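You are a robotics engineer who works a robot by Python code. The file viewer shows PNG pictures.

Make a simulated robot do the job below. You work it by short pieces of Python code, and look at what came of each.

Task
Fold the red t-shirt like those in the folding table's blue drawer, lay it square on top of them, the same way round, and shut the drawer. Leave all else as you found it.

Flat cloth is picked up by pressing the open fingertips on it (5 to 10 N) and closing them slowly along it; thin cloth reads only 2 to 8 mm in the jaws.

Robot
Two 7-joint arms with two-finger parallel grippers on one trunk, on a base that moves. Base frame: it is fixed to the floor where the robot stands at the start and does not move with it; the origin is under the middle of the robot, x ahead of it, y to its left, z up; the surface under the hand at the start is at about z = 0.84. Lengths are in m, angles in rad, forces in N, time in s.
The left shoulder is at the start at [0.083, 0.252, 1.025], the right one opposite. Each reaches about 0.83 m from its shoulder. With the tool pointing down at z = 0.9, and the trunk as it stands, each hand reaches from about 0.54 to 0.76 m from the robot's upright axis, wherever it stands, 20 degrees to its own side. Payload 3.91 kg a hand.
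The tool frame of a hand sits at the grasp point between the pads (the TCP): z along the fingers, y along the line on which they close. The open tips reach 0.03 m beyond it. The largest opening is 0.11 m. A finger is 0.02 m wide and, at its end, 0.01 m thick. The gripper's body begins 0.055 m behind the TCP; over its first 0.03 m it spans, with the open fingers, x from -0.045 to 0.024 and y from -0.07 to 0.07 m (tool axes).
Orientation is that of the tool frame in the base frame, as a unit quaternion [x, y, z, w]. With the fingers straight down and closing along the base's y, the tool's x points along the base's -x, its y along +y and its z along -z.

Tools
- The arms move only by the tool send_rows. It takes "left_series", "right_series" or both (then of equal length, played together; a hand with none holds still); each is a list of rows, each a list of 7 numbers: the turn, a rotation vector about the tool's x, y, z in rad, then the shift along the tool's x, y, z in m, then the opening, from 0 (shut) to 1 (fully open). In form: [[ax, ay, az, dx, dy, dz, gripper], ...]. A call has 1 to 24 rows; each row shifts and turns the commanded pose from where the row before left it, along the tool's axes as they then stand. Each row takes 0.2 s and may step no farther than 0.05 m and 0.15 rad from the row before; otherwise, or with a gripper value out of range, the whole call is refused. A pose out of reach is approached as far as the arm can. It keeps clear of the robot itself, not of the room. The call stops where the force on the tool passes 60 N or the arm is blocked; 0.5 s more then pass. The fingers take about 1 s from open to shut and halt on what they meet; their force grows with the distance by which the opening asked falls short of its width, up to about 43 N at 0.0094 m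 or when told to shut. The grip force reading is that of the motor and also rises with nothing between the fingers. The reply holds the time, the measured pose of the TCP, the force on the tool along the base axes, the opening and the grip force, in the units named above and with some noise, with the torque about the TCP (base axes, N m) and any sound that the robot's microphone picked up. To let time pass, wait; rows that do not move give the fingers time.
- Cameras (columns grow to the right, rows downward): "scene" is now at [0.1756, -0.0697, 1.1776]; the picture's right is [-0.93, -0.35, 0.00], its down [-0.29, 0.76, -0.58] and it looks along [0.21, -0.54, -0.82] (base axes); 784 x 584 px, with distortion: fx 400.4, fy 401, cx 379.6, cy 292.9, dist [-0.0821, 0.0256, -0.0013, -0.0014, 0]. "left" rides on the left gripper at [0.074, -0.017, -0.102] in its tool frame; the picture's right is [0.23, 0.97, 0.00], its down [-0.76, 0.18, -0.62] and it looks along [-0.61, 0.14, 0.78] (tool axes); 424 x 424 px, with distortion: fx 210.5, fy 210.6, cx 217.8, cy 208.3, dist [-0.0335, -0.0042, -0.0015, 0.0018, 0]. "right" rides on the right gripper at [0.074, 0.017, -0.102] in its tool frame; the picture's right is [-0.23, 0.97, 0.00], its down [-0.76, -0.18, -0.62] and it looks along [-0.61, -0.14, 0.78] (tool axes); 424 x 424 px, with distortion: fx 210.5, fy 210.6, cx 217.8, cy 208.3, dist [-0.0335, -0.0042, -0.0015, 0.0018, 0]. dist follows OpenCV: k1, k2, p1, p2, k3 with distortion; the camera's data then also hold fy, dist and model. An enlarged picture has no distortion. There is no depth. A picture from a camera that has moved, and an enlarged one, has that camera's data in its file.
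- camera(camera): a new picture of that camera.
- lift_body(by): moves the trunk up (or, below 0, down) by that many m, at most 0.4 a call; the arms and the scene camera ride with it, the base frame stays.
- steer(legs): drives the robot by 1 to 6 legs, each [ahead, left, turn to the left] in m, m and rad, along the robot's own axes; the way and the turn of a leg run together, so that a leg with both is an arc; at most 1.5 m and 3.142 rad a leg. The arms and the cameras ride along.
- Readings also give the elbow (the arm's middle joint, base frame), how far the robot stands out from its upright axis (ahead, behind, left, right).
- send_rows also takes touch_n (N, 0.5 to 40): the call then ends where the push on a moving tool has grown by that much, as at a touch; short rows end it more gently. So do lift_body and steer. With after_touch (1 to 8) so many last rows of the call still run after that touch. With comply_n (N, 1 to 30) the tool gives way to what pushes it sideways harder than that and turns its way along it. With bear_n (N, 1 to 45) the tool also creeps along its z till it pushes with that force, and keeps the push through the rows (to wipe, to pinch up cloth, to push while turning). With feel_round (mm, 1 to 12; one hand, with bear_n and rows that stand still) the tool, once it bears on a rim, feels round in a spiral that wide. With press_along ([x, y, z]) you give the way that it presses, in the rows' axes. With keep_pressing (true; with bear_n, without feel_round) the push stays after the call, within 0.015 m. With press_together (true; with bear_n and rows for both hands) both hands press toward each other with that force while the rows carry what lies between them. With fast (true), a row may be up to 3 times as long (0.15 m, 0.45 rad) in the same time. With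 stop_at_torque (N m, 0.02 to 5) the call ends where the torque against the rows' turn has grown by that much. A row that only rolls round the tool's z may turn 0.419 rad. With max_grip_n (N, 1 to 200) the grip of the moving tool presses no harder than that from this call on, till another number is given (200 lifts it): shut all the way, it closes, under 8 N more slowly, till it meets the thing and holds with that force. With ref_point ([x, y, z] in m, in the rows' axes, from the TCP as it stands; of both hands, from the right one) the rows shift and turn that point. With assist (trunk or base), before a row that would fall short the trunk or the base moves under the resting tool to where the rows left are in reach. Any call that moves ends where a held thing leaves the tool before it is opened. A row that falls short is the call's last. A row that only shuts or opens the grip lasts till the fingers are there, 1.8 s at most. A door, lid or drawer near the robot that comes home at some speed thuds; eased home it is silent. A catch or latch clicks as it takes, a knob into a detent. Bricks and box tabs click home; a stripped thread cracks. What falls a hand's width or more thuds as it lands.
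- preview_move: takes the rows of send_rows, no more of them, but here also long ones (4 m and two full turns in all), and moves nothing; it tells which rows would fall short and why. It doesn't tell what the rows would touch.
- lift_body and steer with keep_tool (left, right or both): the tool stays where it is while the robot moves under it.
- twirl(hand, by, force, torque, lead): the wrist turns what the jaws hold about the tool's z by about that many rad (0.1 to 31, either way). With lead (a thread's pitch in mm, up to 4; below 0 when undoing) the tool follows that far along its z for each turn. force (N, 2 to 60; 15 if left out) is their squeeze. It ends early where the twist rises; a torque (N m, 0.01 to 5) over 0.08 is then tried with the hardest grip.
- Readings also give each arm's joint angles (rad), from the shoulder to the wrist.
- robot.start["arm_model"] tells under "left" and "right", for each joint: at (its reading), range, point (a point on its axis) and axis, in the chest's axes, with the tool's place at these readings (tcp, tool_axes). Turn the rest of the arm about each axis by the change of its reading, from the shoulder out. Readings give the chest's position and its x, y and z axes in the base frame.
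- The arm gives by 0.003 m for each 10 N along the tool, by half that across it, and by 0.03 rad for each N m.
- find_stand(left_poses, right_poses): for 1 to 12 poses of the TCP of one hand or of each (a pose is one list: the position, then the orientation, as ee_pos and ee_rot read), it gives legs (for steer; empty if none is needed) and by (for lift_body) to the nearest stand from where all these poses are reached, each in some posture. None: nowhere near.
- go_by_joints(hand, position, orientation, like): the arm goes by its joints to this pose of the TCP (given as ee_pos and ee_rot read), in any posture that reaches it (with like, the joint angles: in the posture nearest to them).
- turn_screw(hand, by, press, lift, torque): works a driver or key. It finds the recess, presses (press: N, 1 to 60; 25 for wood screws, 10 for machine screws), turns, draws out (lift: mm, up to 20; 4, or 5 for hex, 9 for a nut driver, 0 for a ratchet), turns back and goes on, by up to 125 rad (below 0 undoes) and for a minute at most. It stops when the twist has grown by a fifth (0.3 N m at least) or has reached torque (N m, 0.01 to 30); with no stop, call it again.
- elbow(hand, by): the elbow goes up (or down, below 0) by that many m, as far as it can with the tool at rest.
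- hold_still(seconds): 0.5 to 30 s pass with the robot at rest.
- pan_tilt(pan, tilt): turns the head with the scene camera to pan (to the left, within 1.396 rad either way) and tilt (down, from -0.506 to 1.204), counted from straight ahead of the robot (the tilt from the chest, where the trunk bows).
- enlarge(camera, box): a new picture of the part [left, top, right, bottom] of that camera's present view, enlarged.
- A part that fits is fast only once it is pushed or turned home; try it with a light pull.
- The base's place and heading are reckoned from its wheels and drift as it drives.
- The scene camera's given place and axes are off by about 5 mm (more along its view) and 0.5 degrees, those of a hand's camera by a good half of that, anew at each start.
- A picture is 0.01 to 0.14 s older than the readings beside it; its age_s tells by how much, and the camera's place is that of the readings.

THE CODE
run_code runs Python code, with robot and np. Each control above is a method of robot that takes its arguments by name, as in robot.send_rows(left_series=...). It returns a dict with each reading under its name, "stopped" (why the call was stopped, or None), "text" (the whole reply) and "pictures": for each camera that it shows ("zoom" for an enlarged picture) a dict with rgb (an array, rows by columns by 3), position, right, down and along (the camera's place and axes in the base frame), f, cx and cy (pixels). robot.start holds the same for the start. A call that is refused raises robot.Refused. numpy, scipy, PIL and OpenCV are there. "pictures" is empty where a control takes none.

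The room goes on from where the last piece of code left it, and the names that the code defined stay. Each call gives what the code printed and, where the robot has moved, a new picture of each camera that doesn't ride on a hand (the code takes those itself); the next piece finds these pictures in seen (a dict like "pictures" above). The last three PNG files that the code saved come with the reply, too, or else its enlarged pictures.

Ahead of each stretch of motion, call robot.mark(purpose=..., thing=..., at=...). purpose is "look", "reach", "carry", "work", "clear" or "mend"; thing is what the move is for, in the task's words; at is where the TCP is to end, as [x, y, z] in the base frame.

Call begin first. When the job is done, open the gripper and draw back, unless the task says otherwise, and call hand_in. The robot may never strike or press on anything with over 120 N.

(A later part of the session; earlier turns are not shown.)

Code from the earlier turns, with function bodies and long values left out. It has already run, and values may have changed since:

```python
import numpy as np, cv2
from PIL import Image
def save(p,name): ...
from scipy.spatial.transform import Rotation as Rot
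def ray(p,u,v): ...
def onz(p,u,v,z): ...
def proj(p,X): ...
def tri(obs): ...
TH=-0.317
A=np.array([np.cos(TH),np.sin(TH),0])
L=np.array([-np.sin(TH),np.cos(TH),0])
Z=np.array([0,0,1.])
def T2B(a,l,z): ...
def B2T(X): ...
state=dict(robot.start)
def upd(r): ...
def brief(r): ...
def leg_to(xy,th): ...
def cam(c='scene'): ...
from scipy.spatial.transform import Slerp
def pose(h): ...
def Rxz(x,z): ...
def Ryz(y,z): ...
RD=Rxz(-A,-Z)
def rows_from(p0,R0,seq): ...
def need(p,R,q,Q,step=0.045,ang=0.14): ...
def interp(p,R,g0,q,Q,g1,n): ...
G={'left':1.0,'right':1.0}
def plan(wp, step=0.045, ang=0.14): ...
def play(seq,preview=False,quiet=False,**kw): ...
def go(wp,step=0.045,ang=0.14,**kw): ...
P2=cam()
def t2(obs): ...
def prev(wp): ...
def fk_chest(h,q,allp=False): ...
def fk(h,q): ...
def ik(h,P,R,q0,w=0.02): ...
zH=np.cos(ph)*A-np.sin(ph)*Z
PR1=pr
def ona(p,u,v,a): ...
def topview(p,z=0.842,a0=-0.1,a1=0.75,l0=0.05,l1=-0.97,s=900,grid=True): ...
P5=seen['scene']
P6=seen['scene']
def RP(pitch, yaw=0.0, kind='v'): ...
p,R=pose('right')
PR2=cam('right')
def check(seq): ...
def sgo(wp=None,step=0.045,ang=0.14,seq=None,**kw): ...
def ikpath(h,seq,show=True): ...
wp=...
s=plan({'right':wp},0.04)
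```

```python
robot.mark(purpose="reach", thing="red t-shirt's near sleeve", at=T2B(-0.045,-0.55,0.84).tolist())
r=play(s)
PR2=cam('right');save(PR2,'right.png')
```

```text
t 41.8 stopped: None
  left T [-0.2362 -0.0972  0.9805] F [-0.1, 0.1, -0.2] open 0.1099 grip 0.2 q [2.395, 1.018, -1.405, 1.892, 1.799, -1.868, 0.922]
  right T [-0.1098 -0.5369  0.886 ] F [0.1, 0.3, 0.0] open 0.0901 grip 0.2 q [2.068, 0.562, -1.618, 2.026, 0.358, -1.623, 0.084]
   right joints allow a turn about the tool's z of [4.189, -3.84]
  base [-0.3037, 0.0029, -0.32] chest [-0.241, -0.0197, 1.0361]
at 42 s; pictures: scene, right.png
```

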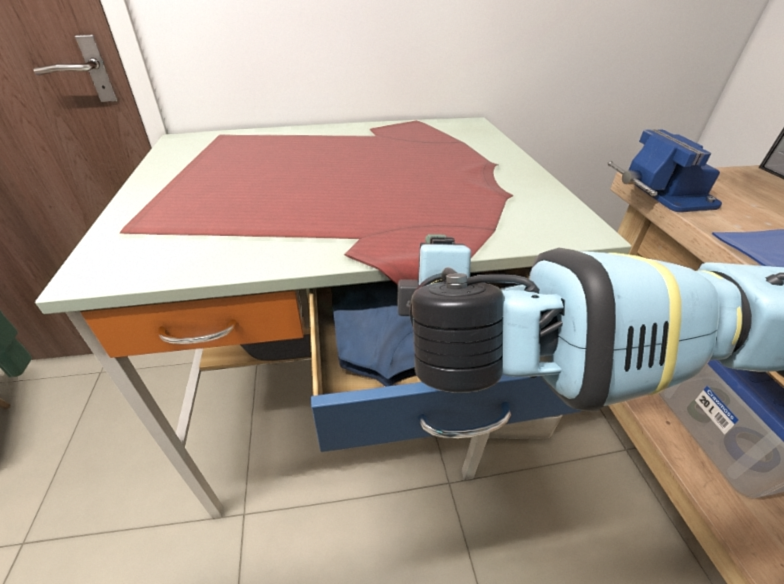

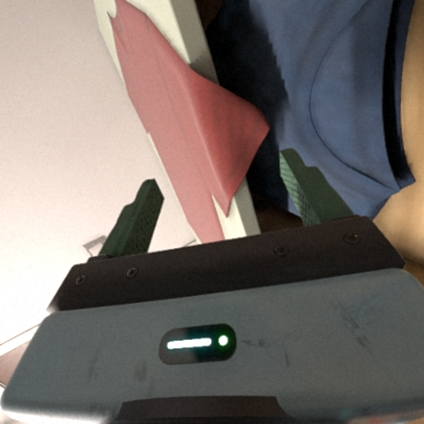

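```python
print('tip',t2([(PR2,270,127),(P6,422,303)]),t2([(PR2,270,127),(PR1,203,173)]))
print('left collar tip',t2([(PR2,415,182),(P6,386,381)]))
print('neck bottom',t2([(PR2,309,102),(P6,424,328)]))
print('sleeve inner',t2([(PR2,226,215),(P6,345,255)]))
print(proj(seen['scene'],PR2['position']))
robot.enlarge(camera='scene',box=[370,220,570,400])
```

```text
tip (array([-0.0387, -0.5496,  0.7922]), array([-2.4, -0.1, -0.3,  1.5])) (array([-0.0365, -0.5468,  0.7868]), array([ 1.1,  0.9, -0.9, -0.9]))
left collar tip (array([-0.1307, -0.4814,  0.7302]), array([-6.3,  1.7,  1.3,  2.7]))
neck bottom (array([-0.0397, -0.5569,  0.7397]), array([-1.2,  0.2,  0. ,  0.7]))
sleeve inner (array([ 0.0364, -0.4408,  0.841 ]), array([-1.6, -0.3, -0.6,  1.4]))
[[512.7043 326.0041]]
at 42 s; pictures: 077_zoom.png
```

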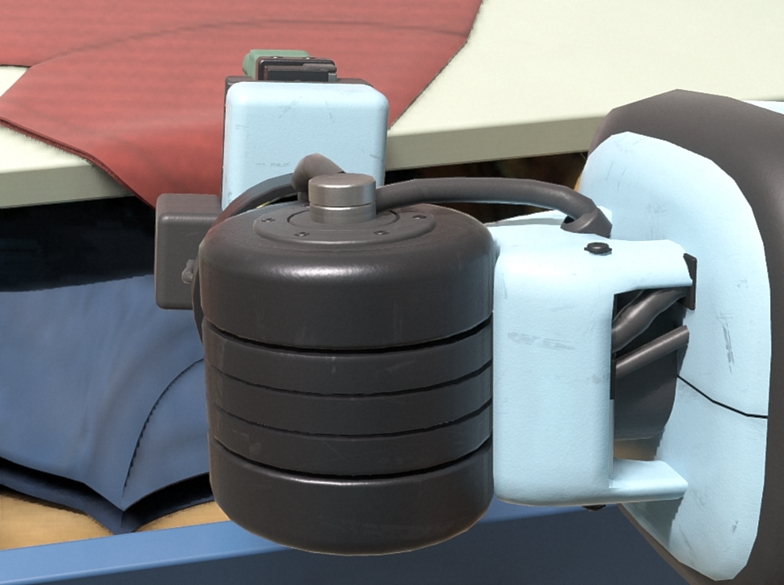

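```python
R=RP(27,-11);zt=R.apply([0,0,1]);up=-R.apply([0,1,0]);print(up)
def lowtip(a,z,op):
    l=-0.548-(a+0.037)*np.tan(np.radians(11))
    return (T2B(a,l,z)-0.03*zt+up*op/2,R,op/0.11)
wp=[lowtip(-0.07,0.78,0.095),lowtip(-0.04,0.771,0.095),lowtip(-0.007,0.771,0.095)]
robot.mark(purpose="reach", thing="red t-shirt's near sleeve", at=lowtip(-0.03,0.845,0)[0].tolist())
r=sgo({'right':wp},step=0.025)
a=cam('right');save(a,'r1.png')
```

```text
[ 0.3964 -0.2212  0.891 ]
t 43.6 stopped: None
  left T [-0.2362 -0.097   0.9805] F [0.1, 0.1, -0.1] open 0.1099 grip 0.1 q [2.395, 1.018, -1.407, 1.892, 1.799, -1.866, 0.922]
  right T [-0.0122 -0.5515  0.8266] F [-0.1, 0.0, 0.1] open 0.096 grip 0.0 q [2.005, 0.483, -1.679, 1.614, 0.283, -1.283, 0.065]
   right joints allow a turn about the tool's z of [4.189, -3.665]
  base [-0.3037, 0.0029, -0.32] chest [-0.241, -0.0195, 1.0364]
at 44 s; pictures: scene, r1.png
```

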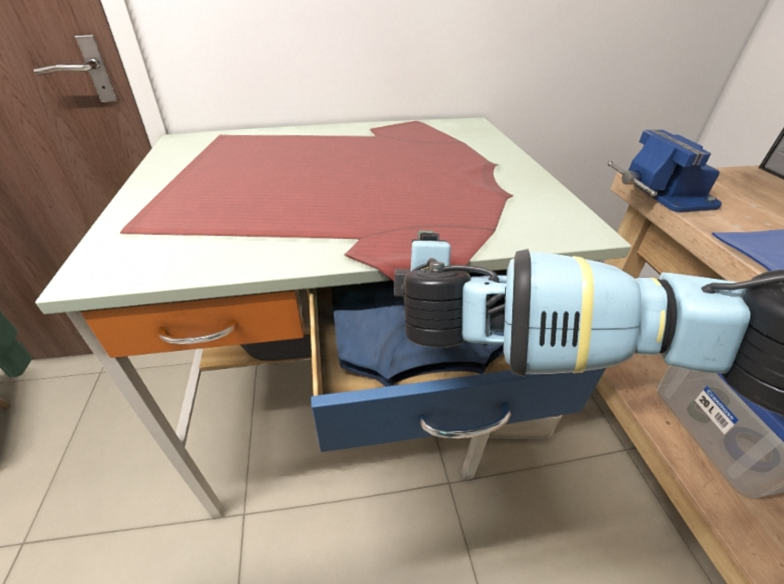

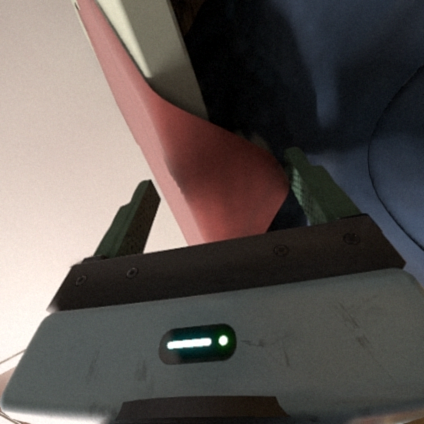

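```python
seq=[lowtip(-0.008,0.783,0.088),lowtip(-0.010,0.795,0.078),lowtip(-0.013,0.808,0.064),lowtip(-0.016,0.82,0.05),lowtip(-0.02,0.832,0.036),lowtip(-0.024,0.842,0.022),lowtip(-0.026,0.848,0.012)]
last=lowtip(-0.026,0.851,0.004);seq+=[(last[0],R,0.0),(last[0],R,0.0)]
robot.mark(purpose="work", thing="red t-shirt's near sleeve", at=last[0].tolist())
r=sgo(seq={'right':seq})
a=cam('right');save(a,'r1.png')
```

```text
t 45.6 stopped: None
  left T [-0.2361 -0.097   0.9804] F [0.0, 0.0, -0.1] open 0.1099 grip 0.1 q [2.395, 1.018, -1.407, 1.892, 1.799, -1.866, 0.922]
  right T [-0.0514 -0.5453  0.8658] F [0.5, 0.0, -0.1] open 0.004 grip 8.1 q [2.051, 0.532, -1.641, 1.808, 0.326, -1.436, 0.047]
   right joints allow a turn about the tool's z of [4.189, -3.665]
  base [-0.3037, 0.0029, -0.32] chest [-0.241, -0.0196, 1.0364]
at 46 s; pictures: scene, r1.png
```

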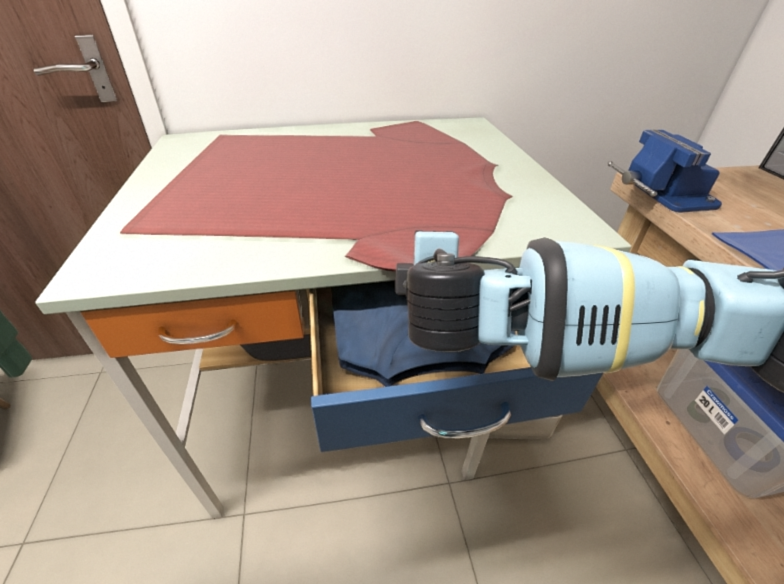

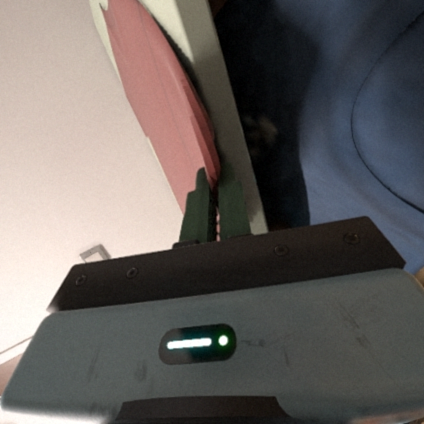

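```python
RLp=RP(40,-15,'h')
ztl=RLp.apply([0,0,1])
pL=T2B(-0.222,-0.412,0.752)-0.03*ztl
pR=T2B(-0.028,-0.55,0.92);RR=RP(45,-11)
pr0,Rr0=pose('right')
wp={'left':[(T2B(-0.275,-0.30,0.86),RP(58,-10,'h'),0.4),(pL-A*0.015,RLp,0.1),(pL,RLp,0.1)],
    'right':[(pR,RR,0.0),(pR,RR,0.0),(pR,RR,0.0)]}
s=plan(wp);ikpath('left',s['left']);print(check(s))
```

```text
[-0.2426 -0.1309  0.9603] [ 2.36  1.   -1.41  2.02  1.73 -1.76  1.01] 0.0 0.0
    [-0.2491 -0.1647  0.9403] [ 2.33  0.97 -1.42  2.14  1.63 -1.67  1.12] 0.0 0.0
    [-0.2556 -0.1985  0.9202] [ 2.29  0.92 -1.44  2.23  1.51 -1.6   1.23] 0.0 0.0
    [-0.262  -0.2323  0.9001] [ 2.25  0.85 -1.47  2.31  1.36 -1.56  1.35] 0.0 0.0
    [-0.2685 -0.2662  0.8801] [ 2.21  0.75 -1.52  2.37  1.18 -1.55  1.47] 0.0 0.0
    [-0.275 -0.3    0.86 ] [ 2.16  0.64 -1.58  2.4   1.   -1.58  1.58] 0.0 0.0
    [-0.271  -0.3265  0.8378] [ 2.11  0.56 -1.64  2.38  0.82 -1.58  1.64] 0.0 0.0
    [-0.2671 -0.353   0.8156] [ 2.06  0.47 -1.71  2.34  0.65 -1.58  1.69] 0.0 0.0
    [-0.2631 -0.3795  0.7935] [ 2.01  0.39 -1.78  2.28  0.49 -1.57  1.72] 0.0 0.0
    [-0.2592 -0.4061  0.7713] [ 1.96  0.31 -1.84  2.2   0.34 -1.57  1.76] 0.0 0.0
    [-0.2442 -0.4061  0.7713] [ 1.97  0.32 -1.84  2.16  0.35 -1.52  1.73] 0.0 0.0
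every row is in reach
at 46 s; pictures: scene
```

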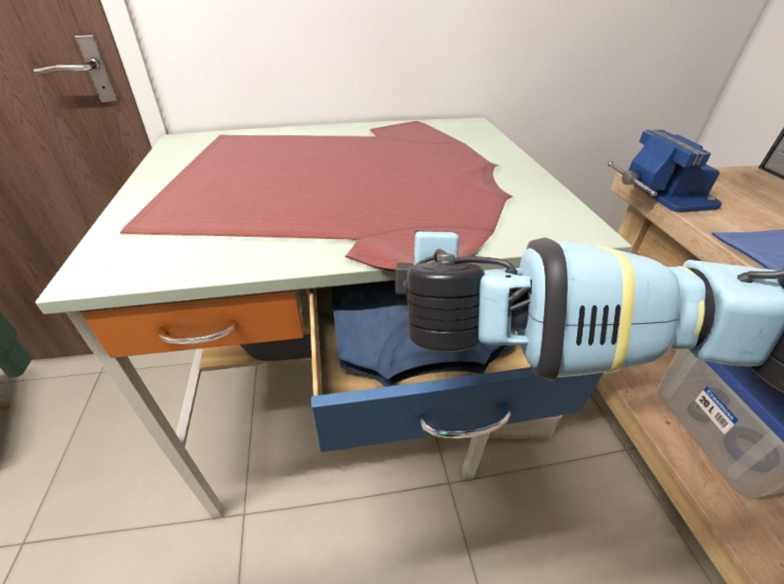

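```python
robot.mark(purpose="reach", thing="blue drawer's front", at=pL.tolist())
r=play(s)
assert not r['stopped'] and r['right_opening']>0.001
x,y,h=state['robot x, y, heading']
leg=leg_to(np.array([x,y])+A[:2]*0.225,h);print(leg)
robot.mark(purpose="work", thing="blue drawer", at=(pL+A*0.22).tolist())
r=upd(robot.steer(legs=[leg],touch_n=14,keep_tool='right'));brief(r)
a=cam('left');save(a,'l1.png')
```

```text
t 48.3 stopped: None
  left T [-0.2447 -0.4064  0.7713] F [-0.3, 0.6, -0.5] open 0.0106 grip 0.3 q [1.981, 0.311, -1.848, 2.161, 0.361, -1.522, 1.749]
  right T [-0.0277 -0.5493  0.9201] F [0.2, 0.3, -0.2] open 0.004 grip 7.9 q [2.183, 0.485, -1.501, 1.588, 0.827, -1.435, -0.251]
   left joints allow a turn about the tool's z of [2.443, -2.618]
   right joints allow a turn about the tool's z of [4.363, -2.967]
  base [-0.3037, 0.0029, -0.32] chest [-0.2409, -0.0193, 1.0366]
[0.22499898750075936, 0.0006749989875004525, 0.0]
t 57.9 stopped: stopped in leg 1: the force on the tool changed by as much as was asked; the commanded pose now lies on the row's line, as far along as the tool got
  left T [-0.0345 -0.4075  0.7719] F [-0.7, -0.3, 0.0] open 0.0106 grip 0.1 q [1.976, 0.311, -1.845, 2.178, 0.367, -1.539, 1.751]
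  right T [-0.0256 -0.5508  0.9204] F [0.3, 0.0, -0.2] open 0.004 grip 8.2 q [2.19, 0.642, -1.478, 2.391, 0.899, -1.876, 0.225]
   heard thud
   stopped in leg 1 the force on the tool changed by as much as was asked; the commanded pose now lies on the row's line, as far along as the tool got
  base [-0.0976, -0.0684, -0.32] chest [-0.0355, -0.0877, 1.0369]
at 58 s; pictures: scene, l1.png
```

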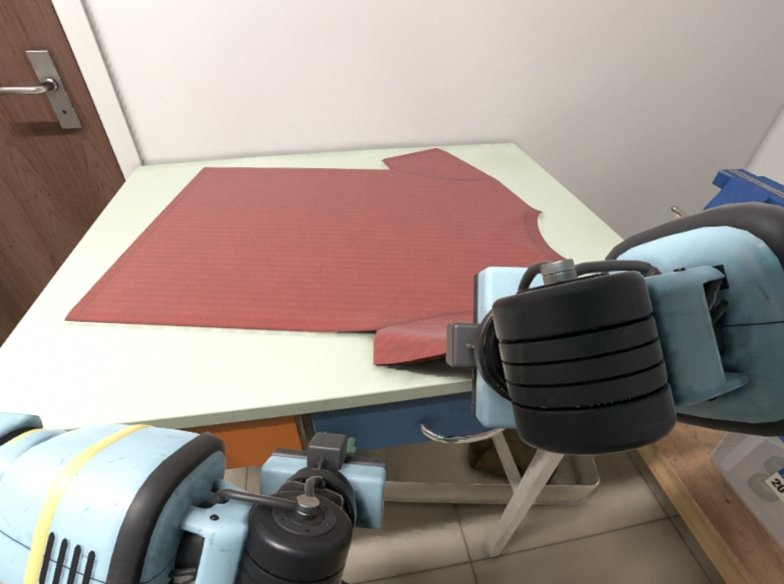

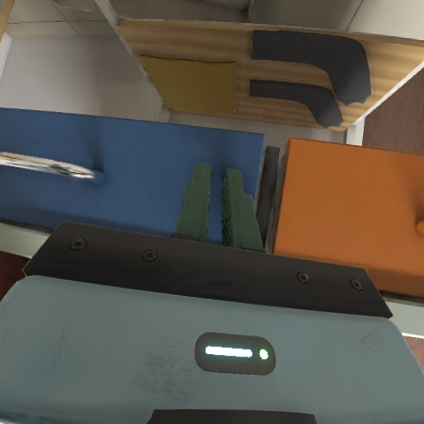

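```python
P7=seen['scene']
ZT=0.838
for n,(u,v) in dict(hemn=(65,320),hemf=(204,167),pit=(376,331),fpit=(389,169),fl=(136,165),fr=(514,143),fs=(437,149),neckf=(542,212),e1=(100,424),e2=(450,382)).items(): print(n,B2T(onz(P7,u,v,0.842)))
print(t2([(P7,65,320),(P6,121,233),(P2,127,219)]), t2([(P7,204,167),(P6,219,136),(P2,220,130)]))
def RV(yaw):  # tool straight down; yaw 0: x=-A, y=+L
    return Rot.from_rotvec(Z*np.radians(yaw))*RD
for yaw in (-102,78):
    q,e1,e2=ik('left',T2B(0.2,-0.09,0.88),RV(yaw),np.array([2.3,0.6,-1.5,1.0,1.6,-1.6,0.9-np.radians(-yaw)]));print(yaw,q,e1,e2)
```

```text
hemn [ 0.1658 -0.0605  0.842 ]
hemf [ 0.6589 -0.1565  0.842 ]
pit [ 0.0846 -0.4667  0.842 ]
fpit [ 0.5735 -0.5696  0.842 ]
fl [0.7054 0.0096 0.842 ]
fr [ 0.6954 -0.9195  0.842 ]
fs [ 0.6776 -0.7082  0.842 ]
neckf [ 0.34  -0.818  0.842]
e1 [-0.0055 -0.1669  0.842 ]
e2 [-0.006  -0.5355  0.842 ]
(array([ 0.1574, -0.0669,  0.8493]), array([-0.6, -0.2,  0.1, -0.4,  0.3,  0.5])) (array([ 0.6778, -0.1499,  0.8355]), array([-0.6, -0.3,  0.3, -0.1,  0.2,  0.4]))
-102 [ 2.2372  0.457  -1.555   0.7382  1.5777 -1.6454 -1.4935] 3.001238491035544e-05 0.00015591169682914737
78 [ 2.2372  0.4572 -1.5551  0.7387  1.5777 -1.6455  1.6485] 2.994563685666634e-05 0.00015559849987598976
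at 58 s; pictures: none, as the robot has not moved
```

```python
hp=T2B(0.1875,-0.091,0.905);RQ=RV(78.5)
p,R=pose('left')
mid=Slerp([0,1],Rot.concatenate([R,RQ]))
wp={'left':[(T2B(-0.065,-0.385,0.80),mid(0.1),0.2),(T2B(-0.06,-0.30,0.90),mid(0.4),0.3),(T2B(0.05,-0.19,0.925),mid(0.75),0.37),(hp,RQ,0.37)]}
s=plan(wp);ikpath('left',s['left'],False);print(check(s))
robot.mark(purpose="reach", thing="red t-shirt's near hem corner", at=T2B(0.1875,-0.091,0.87).tolist())
r=sgo(seq=s)
a=cam('left');save(a,'l1.png');PL1=a
```

```text
every row is in reach
t 61.3 stopped: None
  left T [ 0.1876 -0.0901  0.9044] F [0.1, -0.1, 0.3] open 0.0406 grip 0.1 q [2.204, 0.499, -1.386, 0.833, 1.466, -1.745, 1.703]
  right T [-0.0255 -0.5507  0.9204] F [0.3, 0.0, -0.2] open 0.004 grip 7.8 q [2.185, 0.642, -1.485, 2.389, 0.89, -1.873, 0.227]
   left joints allow a turn about the tool's z of [4.712, -1.222]
  base [-0.0976, -0.0684, -0.32] chest [-0.0359, -0.0875, 1.0395]
at 61 s; pictures: scene, l1.png
```

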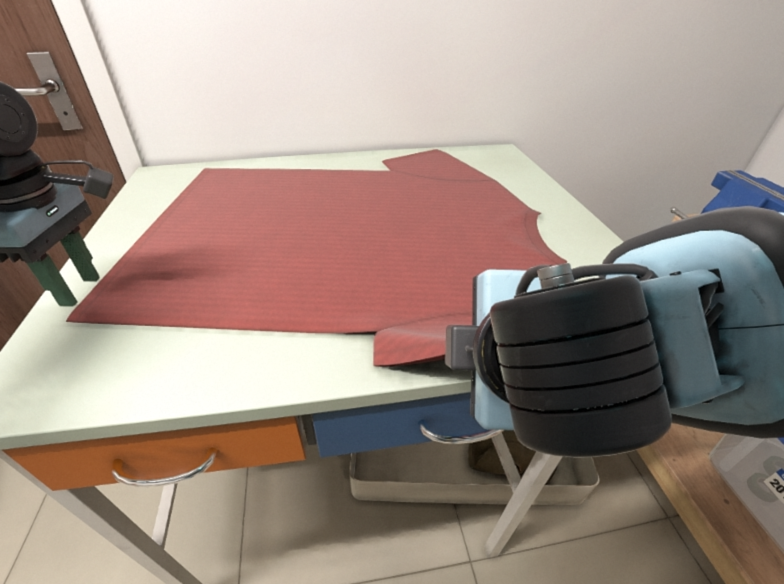

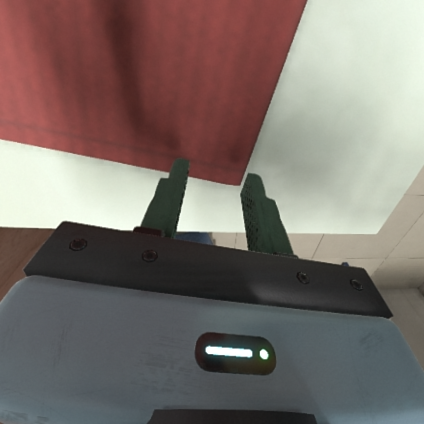

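```python
for z in (0.838,0.842,0.846): print(z,[B2T(onz(PL1,u,v,z))[:2] for u,v in [(240,185),(307,0),(0,140),(377,234)]])
p,R=pose('left')
for sy in (-1,1): print(proj(PL1,np.array([p+R.apply([sx*0.008,sy*0.0203,0.03]) for sx in (-1,1)])))
print(t2([(PL1,240,185),(seen['scene'],66,321)]))
robot.enlarge(camera='left',box=[150,120,290,260])
```

```text
0.838 [array([ 0.1651, -0.0595]), array([ 0.1373, -0.1889]), array([ 0.373 , -0.0996]), array([-0.0011,  0.0027])]
0.842 [array([ 0.1657, -0.0619]), array([ 0.1385, -0.1883]), array([ 0.3686, -0.1012]), array([ 0.0034, -0.0013])]
0.846 [array([ 0.1663, -0.0644]), array([ 0.1398, -0.1877]), array([ 0.3643, -0.1027]), array([ 0.0079, -0.0052])]
[[187.6002 178.4788]
 [190.9136 158.525 ]]
[[241.2744 189.129 ]
 [247.942  170.6044]]
(array([ 0.1655, -0.0611,  0.8423]), array([0.2, 1. , 0.8, 0.1]))
at 61 s; pictures: 097_zoom.png
```

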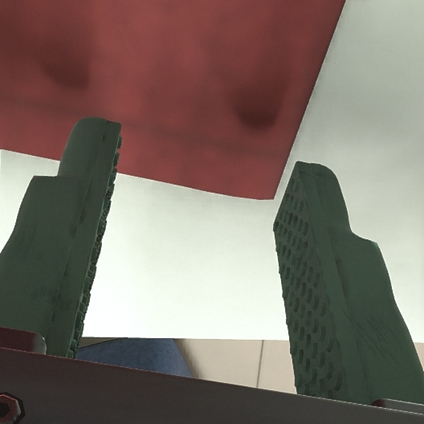

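```python
def pinch(hs,zfast=None,bear=7,n=8,shift=None,depth=0.03,quiet=False):
    # straight down along the tool from here, to a touch, then bear and close
    seq={}
    for h in hs:
        p,R=pose(h);seq[h]=[(p-Z*depth*i/3,R,G[h]) for i in (1,2,3)]
    r=play(seq,touch_n=3,quiet=quiet)
    if not r['stopped']: print('no touch');return r
    seq={}
    for h in hs:
        p,R=pose(h);g=G[h];sh=np.zeros(3) if shift is None else shift[h]
        seq[h]=[(p,R,g)]*2+[(p+sh*i/n,R,g*(1-i/n)) for i in range(1,n+1)]+[(p+sh,R,0.0)]*2
    return play(seq,bear_n=bear,quiet=quiet)
robot.mark(purpose="reach", thing="red t-shirt's near hem corner", at=T2B(0.187,-0.091,0.87).tolist())
r=go({'left':[(T2B(0.187,-0.091,0.884),RQ,0.37)]},quiet=True)
r=pinch(['left'])
robot.enlarge(camera='left',box=[150,120,290,260])
```

```text
t 63.5 stopped: stopped in row 2 (left hand): the force on the tool changed by as much as was asked; the commanded pose now lies on the row's line, as far along as the tool got
  left T [ 0.1872 -0.0922  0.8752] F [0.5, -0.2, 1.1] open 0.0406 grip 0.1 q [2.15, 0.517, -1.381, 0.883, 1.436, -1.696, 1.73]
  right T [-0.0258 -0.5509  0.9204] F [0.4, -0.1, -0.2] open 0.004 grip 8.2 q [2.185, 0.642, -1.485, 2.389, 0.89, -1.873, 0.227]
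   left joints allow a turn about the tool's z of [4.712, -1.222]
   stopped in row 2 (left hand) the force on the tool changed by as much as was asked; the commanded pose now lies on the row's line, as far along as the tool got
  base [-0.0976, -0.0684, -0.32] chest [-0.0361, -0.0874, 1.0395]
t 71.4 stopped: None
  left T [ 0.1873 -0.0926  0.8744] F [0.2, 0.4, 7.1] open 0.0066 grip 4.5 q [2.149, 0.515, -1.379, 0.883, 1.429, -1.696, 1.731]
  right T [-0.0261 -0.551   0.9206] F [0.2, 0.1, -0.4] open 0.004 grip 8.5 q [2.185, 0.642, -1.485, 2.389, 0.89, -1.873, 0.227]
   left_mean force [0.4, -0.02, 7.0]
   right_mean force [0.3, 0.03, -0.21]
   left joints allow a turn about the tool's z of [4.712, -1.222]
  base [-0.0976, -0.0684, -0.32] chest [-0.0365, -0.0874, 1.0394]
at 71 s; pictures: scene, 101_zoom.png
```

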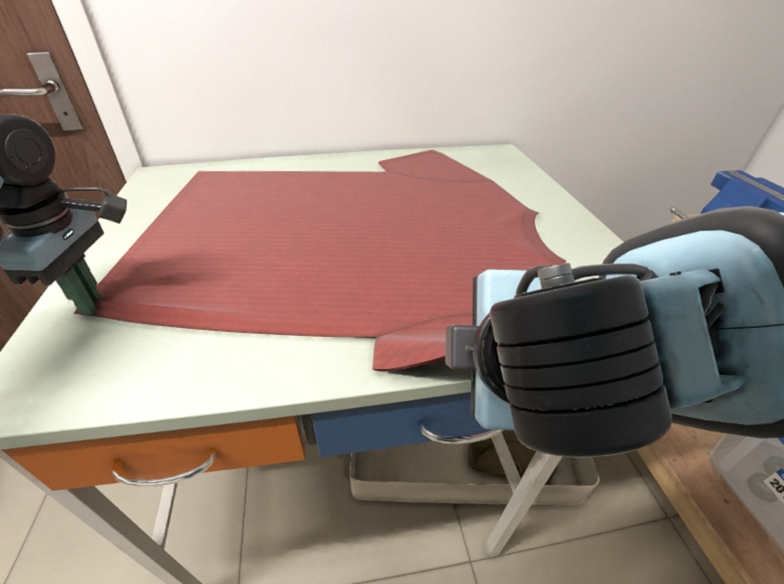

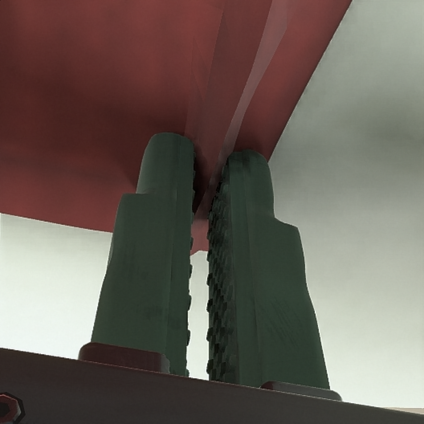

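```python
P8=seen['scene']
Image.fromarray(topview(P6,z=0.843,s=1000)).save('top.png')
x,y,h=state['robot x, y, heading'];bT=B2T([x,y,0]);print('base',bT)
def RB(x_,y_,z_): return T2B(bT[0]+x_,bT[1]+y_,z_)
for zz in (0.86,0.80,0.72):
    Rb=Rxz(-Z,-A*0.8-L*0.5-Z*0.33)
    for Rb in (Rxz(-Z,-A*0.8-L*0.5-Z*0.33),Rxz(Z,-A*0.8-L*0.5-Z*0.33)):
        wp=[(RB(0.45,0.1,zz),RV(60),0.)]+[(RB(xx,0.0,zz),Rb,0.) for xx in (0.32,0.28,0.24,0.20,0.16,0.12,0.08,0.04,0.0,-0.04)]
        print(zz,prev({'left':wp}))
```

```text
base [-0.4968 -0.4036  0.    ]
0.86 left hand would fall short: row 2, 3, 4, 5, 6, 7, 8, 9, 10, 11 (row 2: joint 5, 7 at its end (1 is at the shoulder); short by 0.084 m and 1.396 rad; no clear posture reaches the last pose from here; it does with the base -0.1 m ahead and 0.0 to the left and the trunk moved by 0.15; with assist the robot looks for a place from which the rows are in reach)
0.86 left hand would fall short: row 8, 9, 10, 11 (row 8: the arm would meet the robot's body; short by 0.033 m and 0.0 rad; no clear posture reaches the last pose from here; it does with the base -0.1 m ahead and 0.0 to the left and the trunk moved by 0.15; with assist the robot looks for a place from which the rows are in reach)
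0.8 left hand would fall short: row 2, 3, 4, 5, 6, 7, 8, 9, 10, 11 (row 2: joint 5, 7 at its end (1 is at the shoulder); short by 0.081 m and 1.326 rad; no clear posture reaches the last pose from here; it does with the base -0.071 m ahead and 0.071 to the left and the trunk moved by 0.15; with assist the robot looks for a place from which the rows are in reach)
0.8 left hand would fall short: row 9, 10, 11 (row 9: the arm would meet the robot's body; short by 0.033 m and 0.0 rad; no clear posture reaches the last pose from here; it does with the base -0.071 m ahead and 0.071 to the left and the trunk moved by 0.15; with assist the robot looks for a place from which the rows are in reach)
0.72 left hand would fall short: row 2, 3, 4, 5, 6, 7, 8, 9, 10, 11 (row 2: joint 3, 5, 7 at its end (1 is at the shoulder); short by 0.076 m and 1.257 rad; the last pose is in reach with the trunk moved by 0.15 m; with assist the robot looks for a place from which the rows are in reach)
0.72 left hand would fall short: row 10, 11 (row 10: the arm would meet the robot's body; short by 0.02 m and 0.0 rad; the last pose is in reach with the trunk moved by 0.15 m; with assist the robot looks for a place from which the rows are in reach)
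at 71 s; pictures: scene, top.png
```

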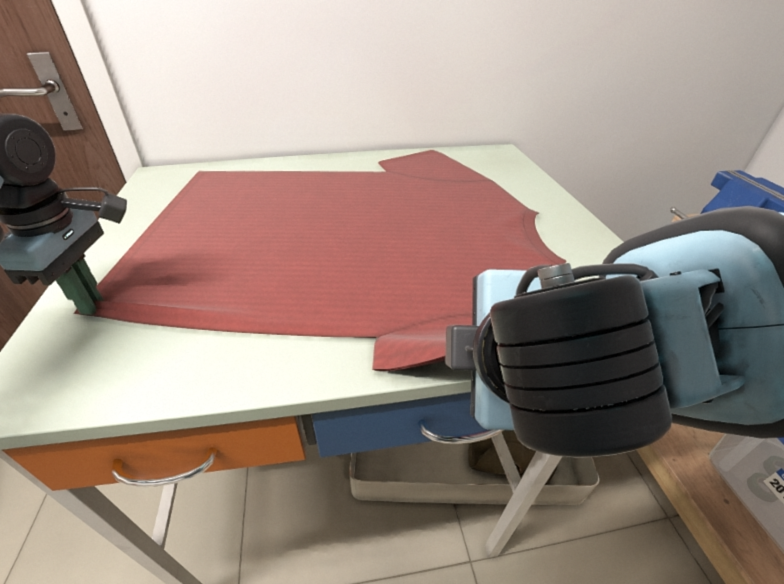

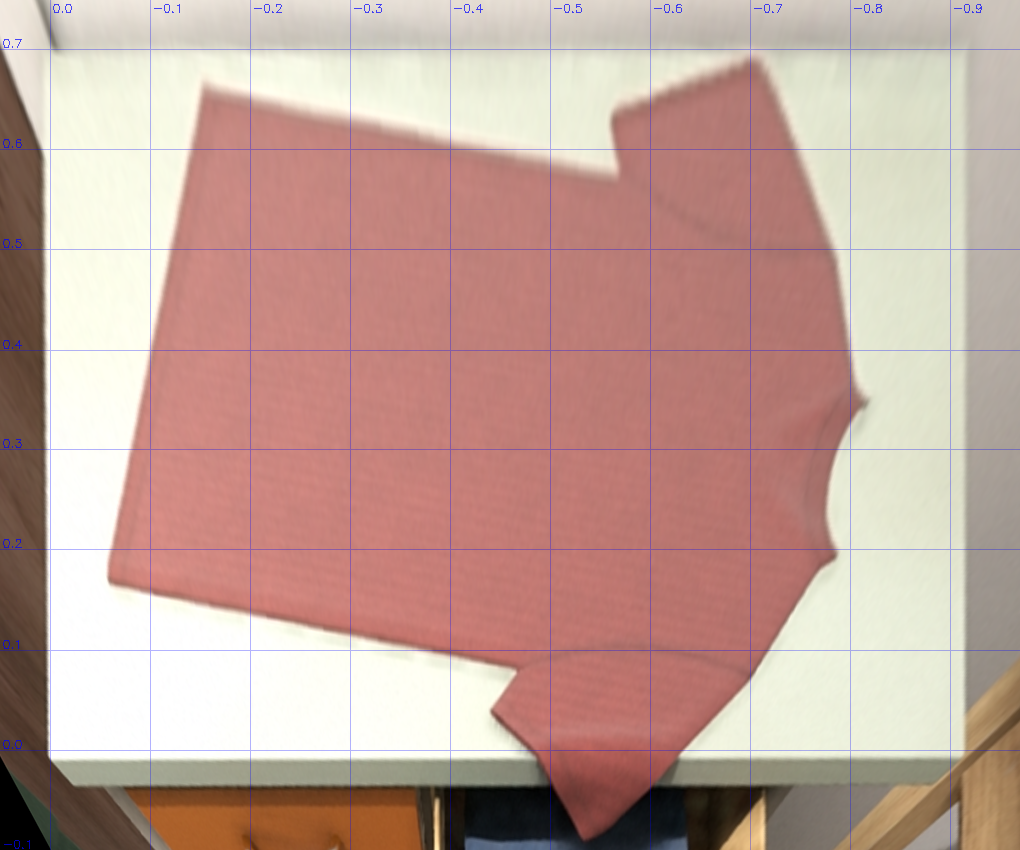

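```python
print('tub',B2T(onz(P2,346,420,0.0)),B2T(onz(P2,545,425,0.0)),'legs',B2T(onz(P2,217,502,0.0)),B2T(onz(P2,462,466,0.0)))
print('shelf',t2([(P2,201,357),(P5,210,318),(P6,187,372)]))
wp={'left':[(T2B(0.183,-0.095,0.889),RV(81),0.0),(T2B(0.160,-0.11,0.893),RV(90),0.0)],
    'right':[(T2B(-0.027,-0.57,0.905),RP(45,-7),0.0),(T2B(-0.027,-0.60,0.89),RP(45,0),0.0)]}
robot.mark(purpose="work", thing="red t-shirt", at=T2B(-0.03,-0.11,0.893).tolist())
r=sgo(wp,step=0.015,ang=0.06)
robot.enlarge(camera='left',box=[120,90,320,290])
```

```text
tub [ 0.2392 -0.4223  0.    ] [ 0.1078 -1.0863  0.    ] legs [ 0.0183 -0.022   0.    ] [ 0.0178 -0.7628  0.    ]
shelf (array([ 0.217 , -0.051 ,  0.4044]), array([-4.4,  2.2, -2.8, -2.5,  7.9,  0.5]))
t 72.9 stopped: None
  left T [ 0.1598 -0.1086  0.8898] F [-0.1, -0.5, 0.1] open 0.004 grip 42.7 q [2.142, 0.588, -1.339, 1.089, 1.454, -1.754, 2.065]
  right T [-0.0269 -0.5998  0.8894] F [0.5, 0.1, 0.0] open 0.004 grip 7.9 q [2.112, 0.937, -1.529, 2.494, 0.764, -1.578, -0.033]
   left joints allow a turn about the tool's z of [5.061, -0.873]
   right joints allow a turn about the tool's z of [3.665, -3.491]
  base [-0.0976, -0.0684, -0.32] chest [-0.0358, -0.0873, 1.0397]
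at 73 s; pictures: scene, 112_zoom.png
```

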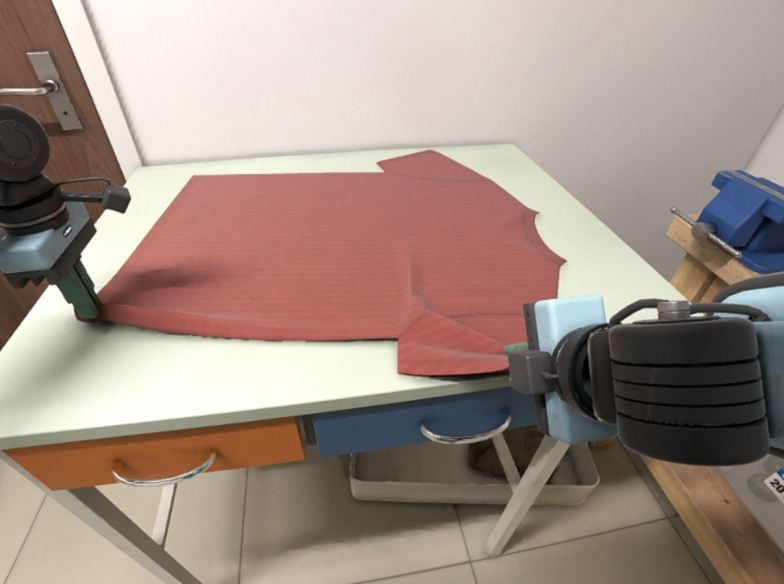

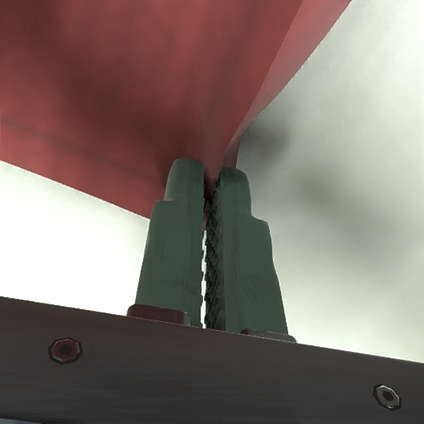

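```python
x,y,h=state['robot x, y, heading']
robot.mark(purpose="work", thing="red t-shirt", at=T2B(-0.03,-0.11,0.89).tolist())
r=upd(robot.steer(legs=[leg_to(np.array([x,y])-A[:2]*0.185,TH)]));brief(r)
P9=cam()
Image.fromarray(topview(P9,z=0.843,s=1000,a0=-0.25)).save('top.png')
```

```text
t 74.9 stopped: None
  left T [-0.0277 -0.1067  0.8898] F [-0.1, -0.6, 0.3] open 0.004 grip 43.2 q [2.142, 0.588, -1.339, 1.089, 1.454, -1.754, 2.065]
  right T [-0.2132 -0.5982  0.8898] F [0.4, 0.2, -0.4] open 0.004 grip 7.8 q [2.112, 0.937, -1.529, 2.494, 0.766, -1.578, -0.031]
  base [-0.2752, -0.009, -0.317] chest [-0.2133, -0.0283, 1.0395]
at 75 s; pictures: scene, top.png
```

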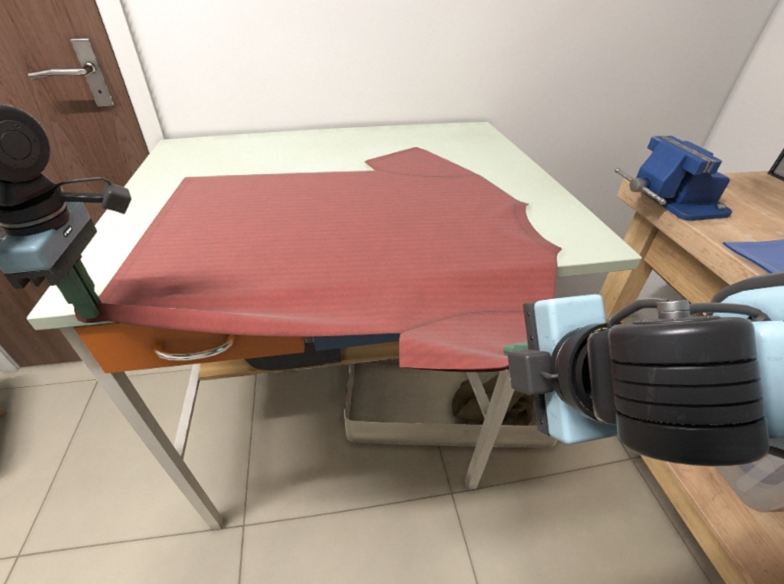

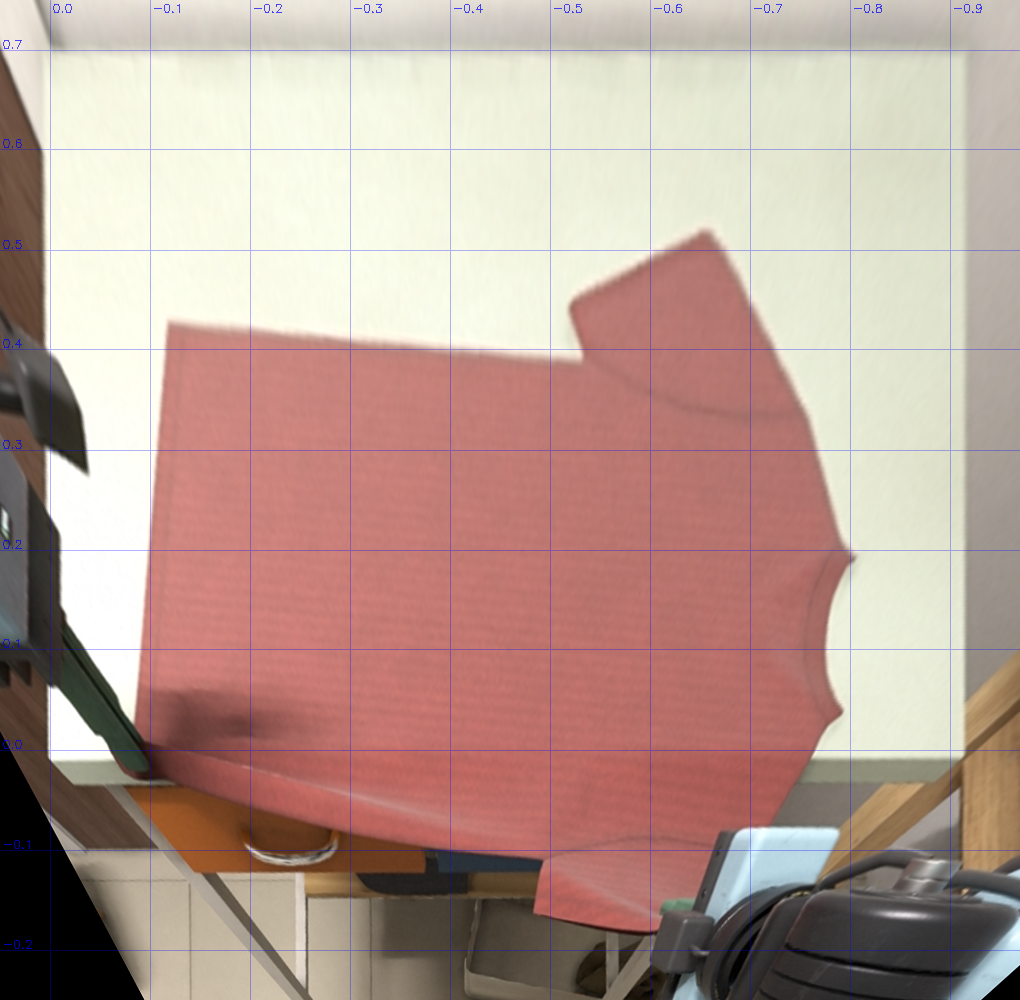

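```python
SH=dict(o=np.array([0.178,-0.096]),ang=-5.2)
def S2T(s,t,SH_=None):
    S=SH_ or SH;a=np.radians(S['ang']);n=np.array([np.cos(a),np.sin(a)]);u=np.array([np.sin(a),-np.cos(a)])
    return S['o']+s*u+t*n
def T2S(a_,l_,SH_=None):
    S=SH_ or SH;a=np.radians(S['ang']);n=np.array([np.cos(a),np.sin(a)]);u=np.array([np.sin(a),-np.cos(a)])
    d=np.array([a_,l_])-S['o'];return np.array([d@u,d@n])
def tipw(s,t,z,R,g=0.0):
    a,l=S2T(s,t);return (T2B(a,l,z)-R.apply([0,0,0.03]),R,g)
def tipS(h):
    p,R=pose(h);T=B2T(p+R.apply([0,0,0.03]));return np.r_[T2S(T[0],T[1]),T[2]]
print(tipS('left'),tipS('right'))
m=-0.144;z0=0.845;RL=RV(90-5.2)
wp={'left':[tipw(0.03,m-0.061,z0+0.02,RV(88)),tipw(0.03,m-0.06,z0+0.026,RV(86)),tipw(0.03,m-0.058,z0+0.03,RL)],
    'right':[tipw(0.532,m-0.16,z0+0.07,RP(50,-2)),tipw(0.531,m-0.115,z0+0.12,RP(56,-4)),tipw(0.53,m-0.06,z0+0.148,RP(62,-5.2))]}
robot.mark(purpose="work", thing="red t-shirt's near side", at=tipw(0.531,m+0.186,0.857,RP(82,-5.2))[0].tolist())
r=sgo(wp,step=0.025,ang=0.06)
x,y,h=state['robot x, y, heading']
nvec=np.cos(np.radians(-5.2))*A+np.sin(np.radians(-5.2))*L
r=upd(robot.steer(legs=[leg_to(np.array([x,y])+nvec[:2]*0.11,TH)]));brief(r)
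print(tipS('left'),tipS('right'))
a=cam('left');save(a,'l1.png')
```

```text
[ 0.0294 -0.204   0.8598] [ 0.5337 -0.323   0.8685]
t 77.6 stopped: None
  left T [-0.0261 -0.1076  0.9044] F [-0.2, -0.4, 0.3] open 0.004 grip 42.8 q [2.164, 0.576, -1.33, 1.07, 1.454, -1.777, 1.96]
  right T [-0.0881 -0.6037  1.0198] F [0.2, 0.4, -0.3] open 0.004 grip 8.3 q [2.353, 0.686, -1.339, 1.744, 1.325, -1.679, -0.473]
   left joints allow a turn about the tool's z of [4.887, -1.047]
   right joints allow a turn about the tool's z of [3.491, -2.443]
  base [-0.2757, -0.0089, -0.317] chest [-0.2134, -0.0282, 1.04]
t 79.5 stopped: None
  left T [ 0.0852 -0.1164  0.9045] F [0.0, -0.4, 0.2] open 0.004 grip 42.6 q [2.162, 0.576, -1.33, 1.07, 1.454, -1.777, 1.96]
  right T [ 0.0237 -0.6135  1.0197] F [0.0, 0.3, -0.4] open 0.004 grip 8.0 q [2.351, 0.686, -1.339, 1.744, 1.326, -1.679, -0.475]
  base [-0.1744, -0.0532, -0.318] chest [-0.1104, -0.0724, 1.04]
[ 0.0288 -0.0905  0.8745] [ 0.5292 -0.0927  0.9932]
at 80 s; pictures: scene, l1.png
```

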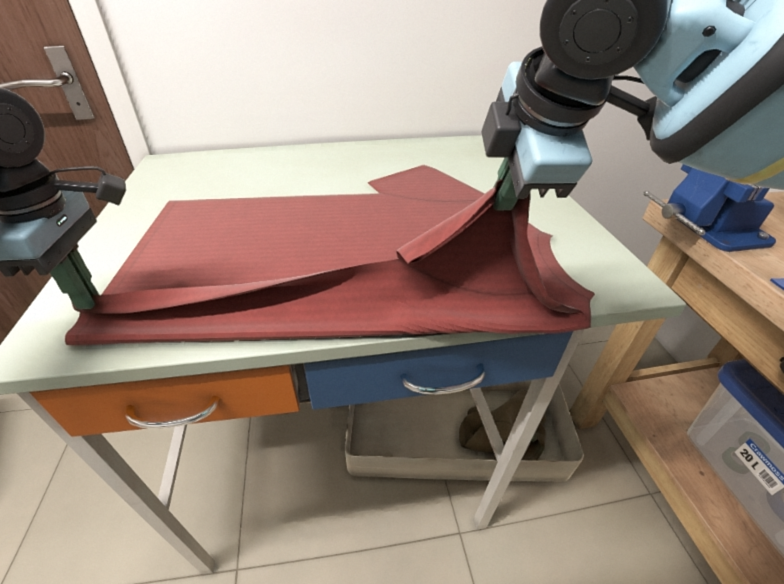

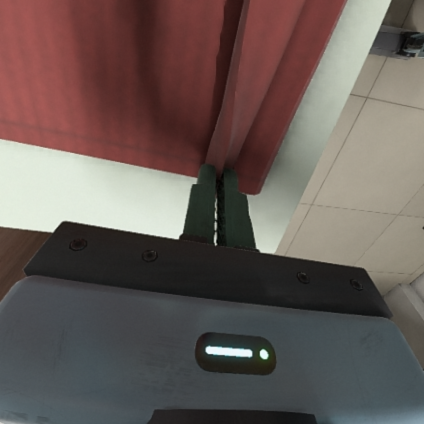

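```python
P10=seen['scene']
Image.fromarray(topview(P10,z=0.843,s=1000,a0=-0.1,a1=0.6)).save('top.png')
save(robot.enlarge(camera='scene',box=[40,230,260,394])['pictures']['zoom'],'z1.png')
save(robot.enlarge(camera='scene',box=[370,170,610,349])['pictures']['zoom'],'z2.png')
```

```text
at 80 s; pictures: top.png, z1.png, z2.png
```

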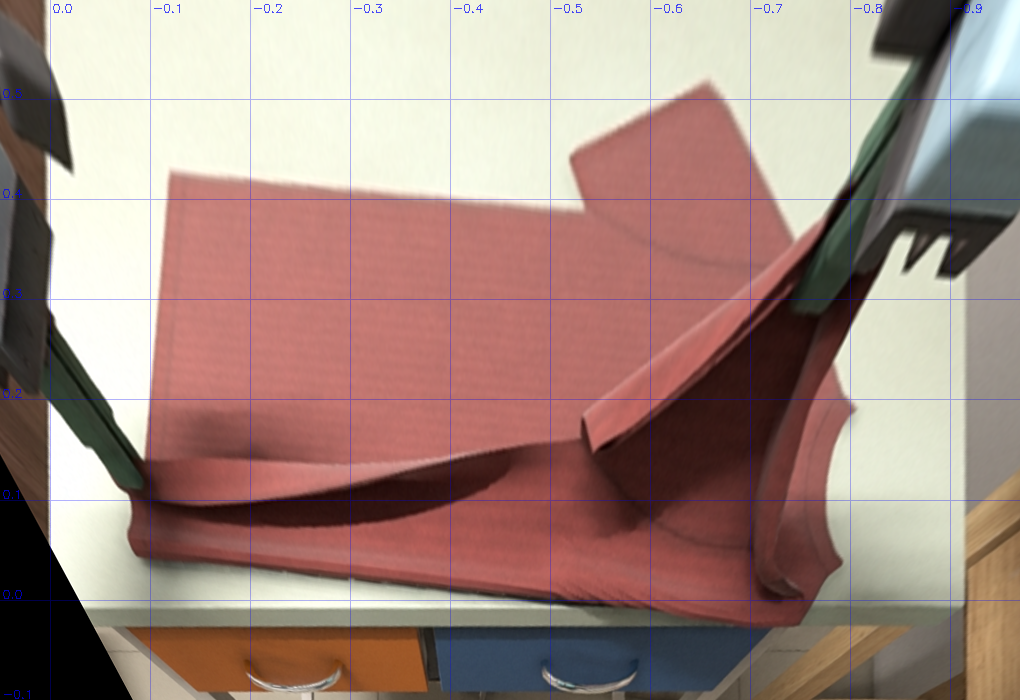

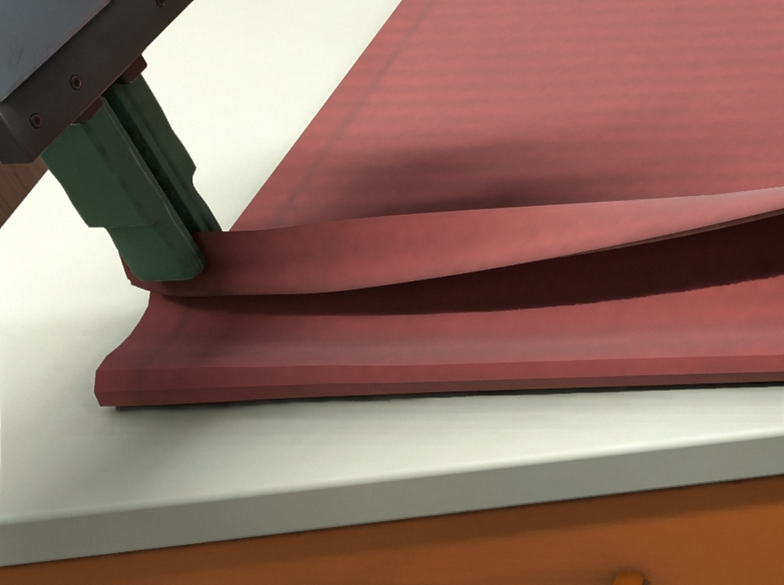

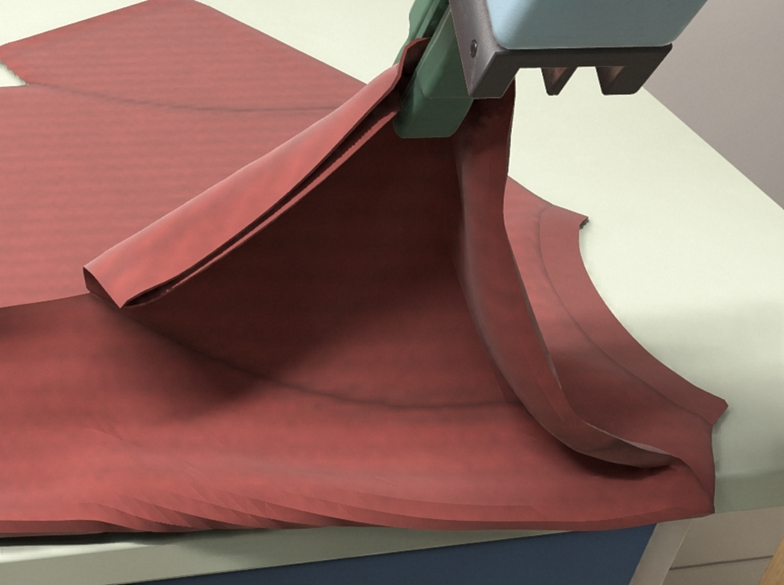

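```python
wp={'left':[tipw(0.029,m+0.056,z0+0.025,RL),tipw(0.029,m+0.059,z0+0.02,RL),tipw(0.029,m+0.061,z0+0.014,RL),tipw(0.029,m+0.062,z0+0.009,RL)],
    'right':[tipw(0.53,m+0.105,z0+0.125,RP(69,-5.2)),tipw(0.531,m+0.15,z0+0.08,RP(75,-5.2)),tipw(0.532,m+0.175,z0+0.04,RP(79,-5.2)),tipw(0.532,m+0.184,z0+0.014,RP(80,-5.2))]}
s=plan(wp,0.025,0.06);ikpath('right',s['right'][-2:]);print(check(s))
r=sgo(seq=s)
P11=cam()
Image.fromarray(topview(P11,z=0.843,s=1000,a0=-0.1,a1=0.6)).save('top.png')
```

```text
[ 0.1597 -0.6285  0.9015] [ 2.2   0.28 -1.39  0.72  1.36 -1.56 -1.05] 0.0001 0.0
    [ 0.1644 -0.629   0.8885] [ 2.19  0.25 -1.39  0.65  1.35 -1.54 -1.09] 0.0 0.0
every row is in reach
t 82.3 stopped: None
  left T [ 0.0942 -0.118   0.8844] F [0.1, -0.3, 1.8] open 0.004 grip 42.5 q [2.135, 0.552, -1.333, 1.021, 1.433, -1.74, 1.936]
  right T [ 0.1647 -0.6291  0.8891] F [-0.1, 0.3, -0.1] open 0.004 grip 7.6 q [2.182, 0.253, -1.375, 0.663, 1.34, -1.545, -1.086]
   left joints allow a turn about the tool's z of [4.887, -1.047]
   right joints allow a turn about the tool's z of [4.014, -1.92]
  base [-0.1742, -0.0533, -0.318] chest [-0.11, -0.0726, 1.04]
at 82 s; pictures: scene, top.png
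```

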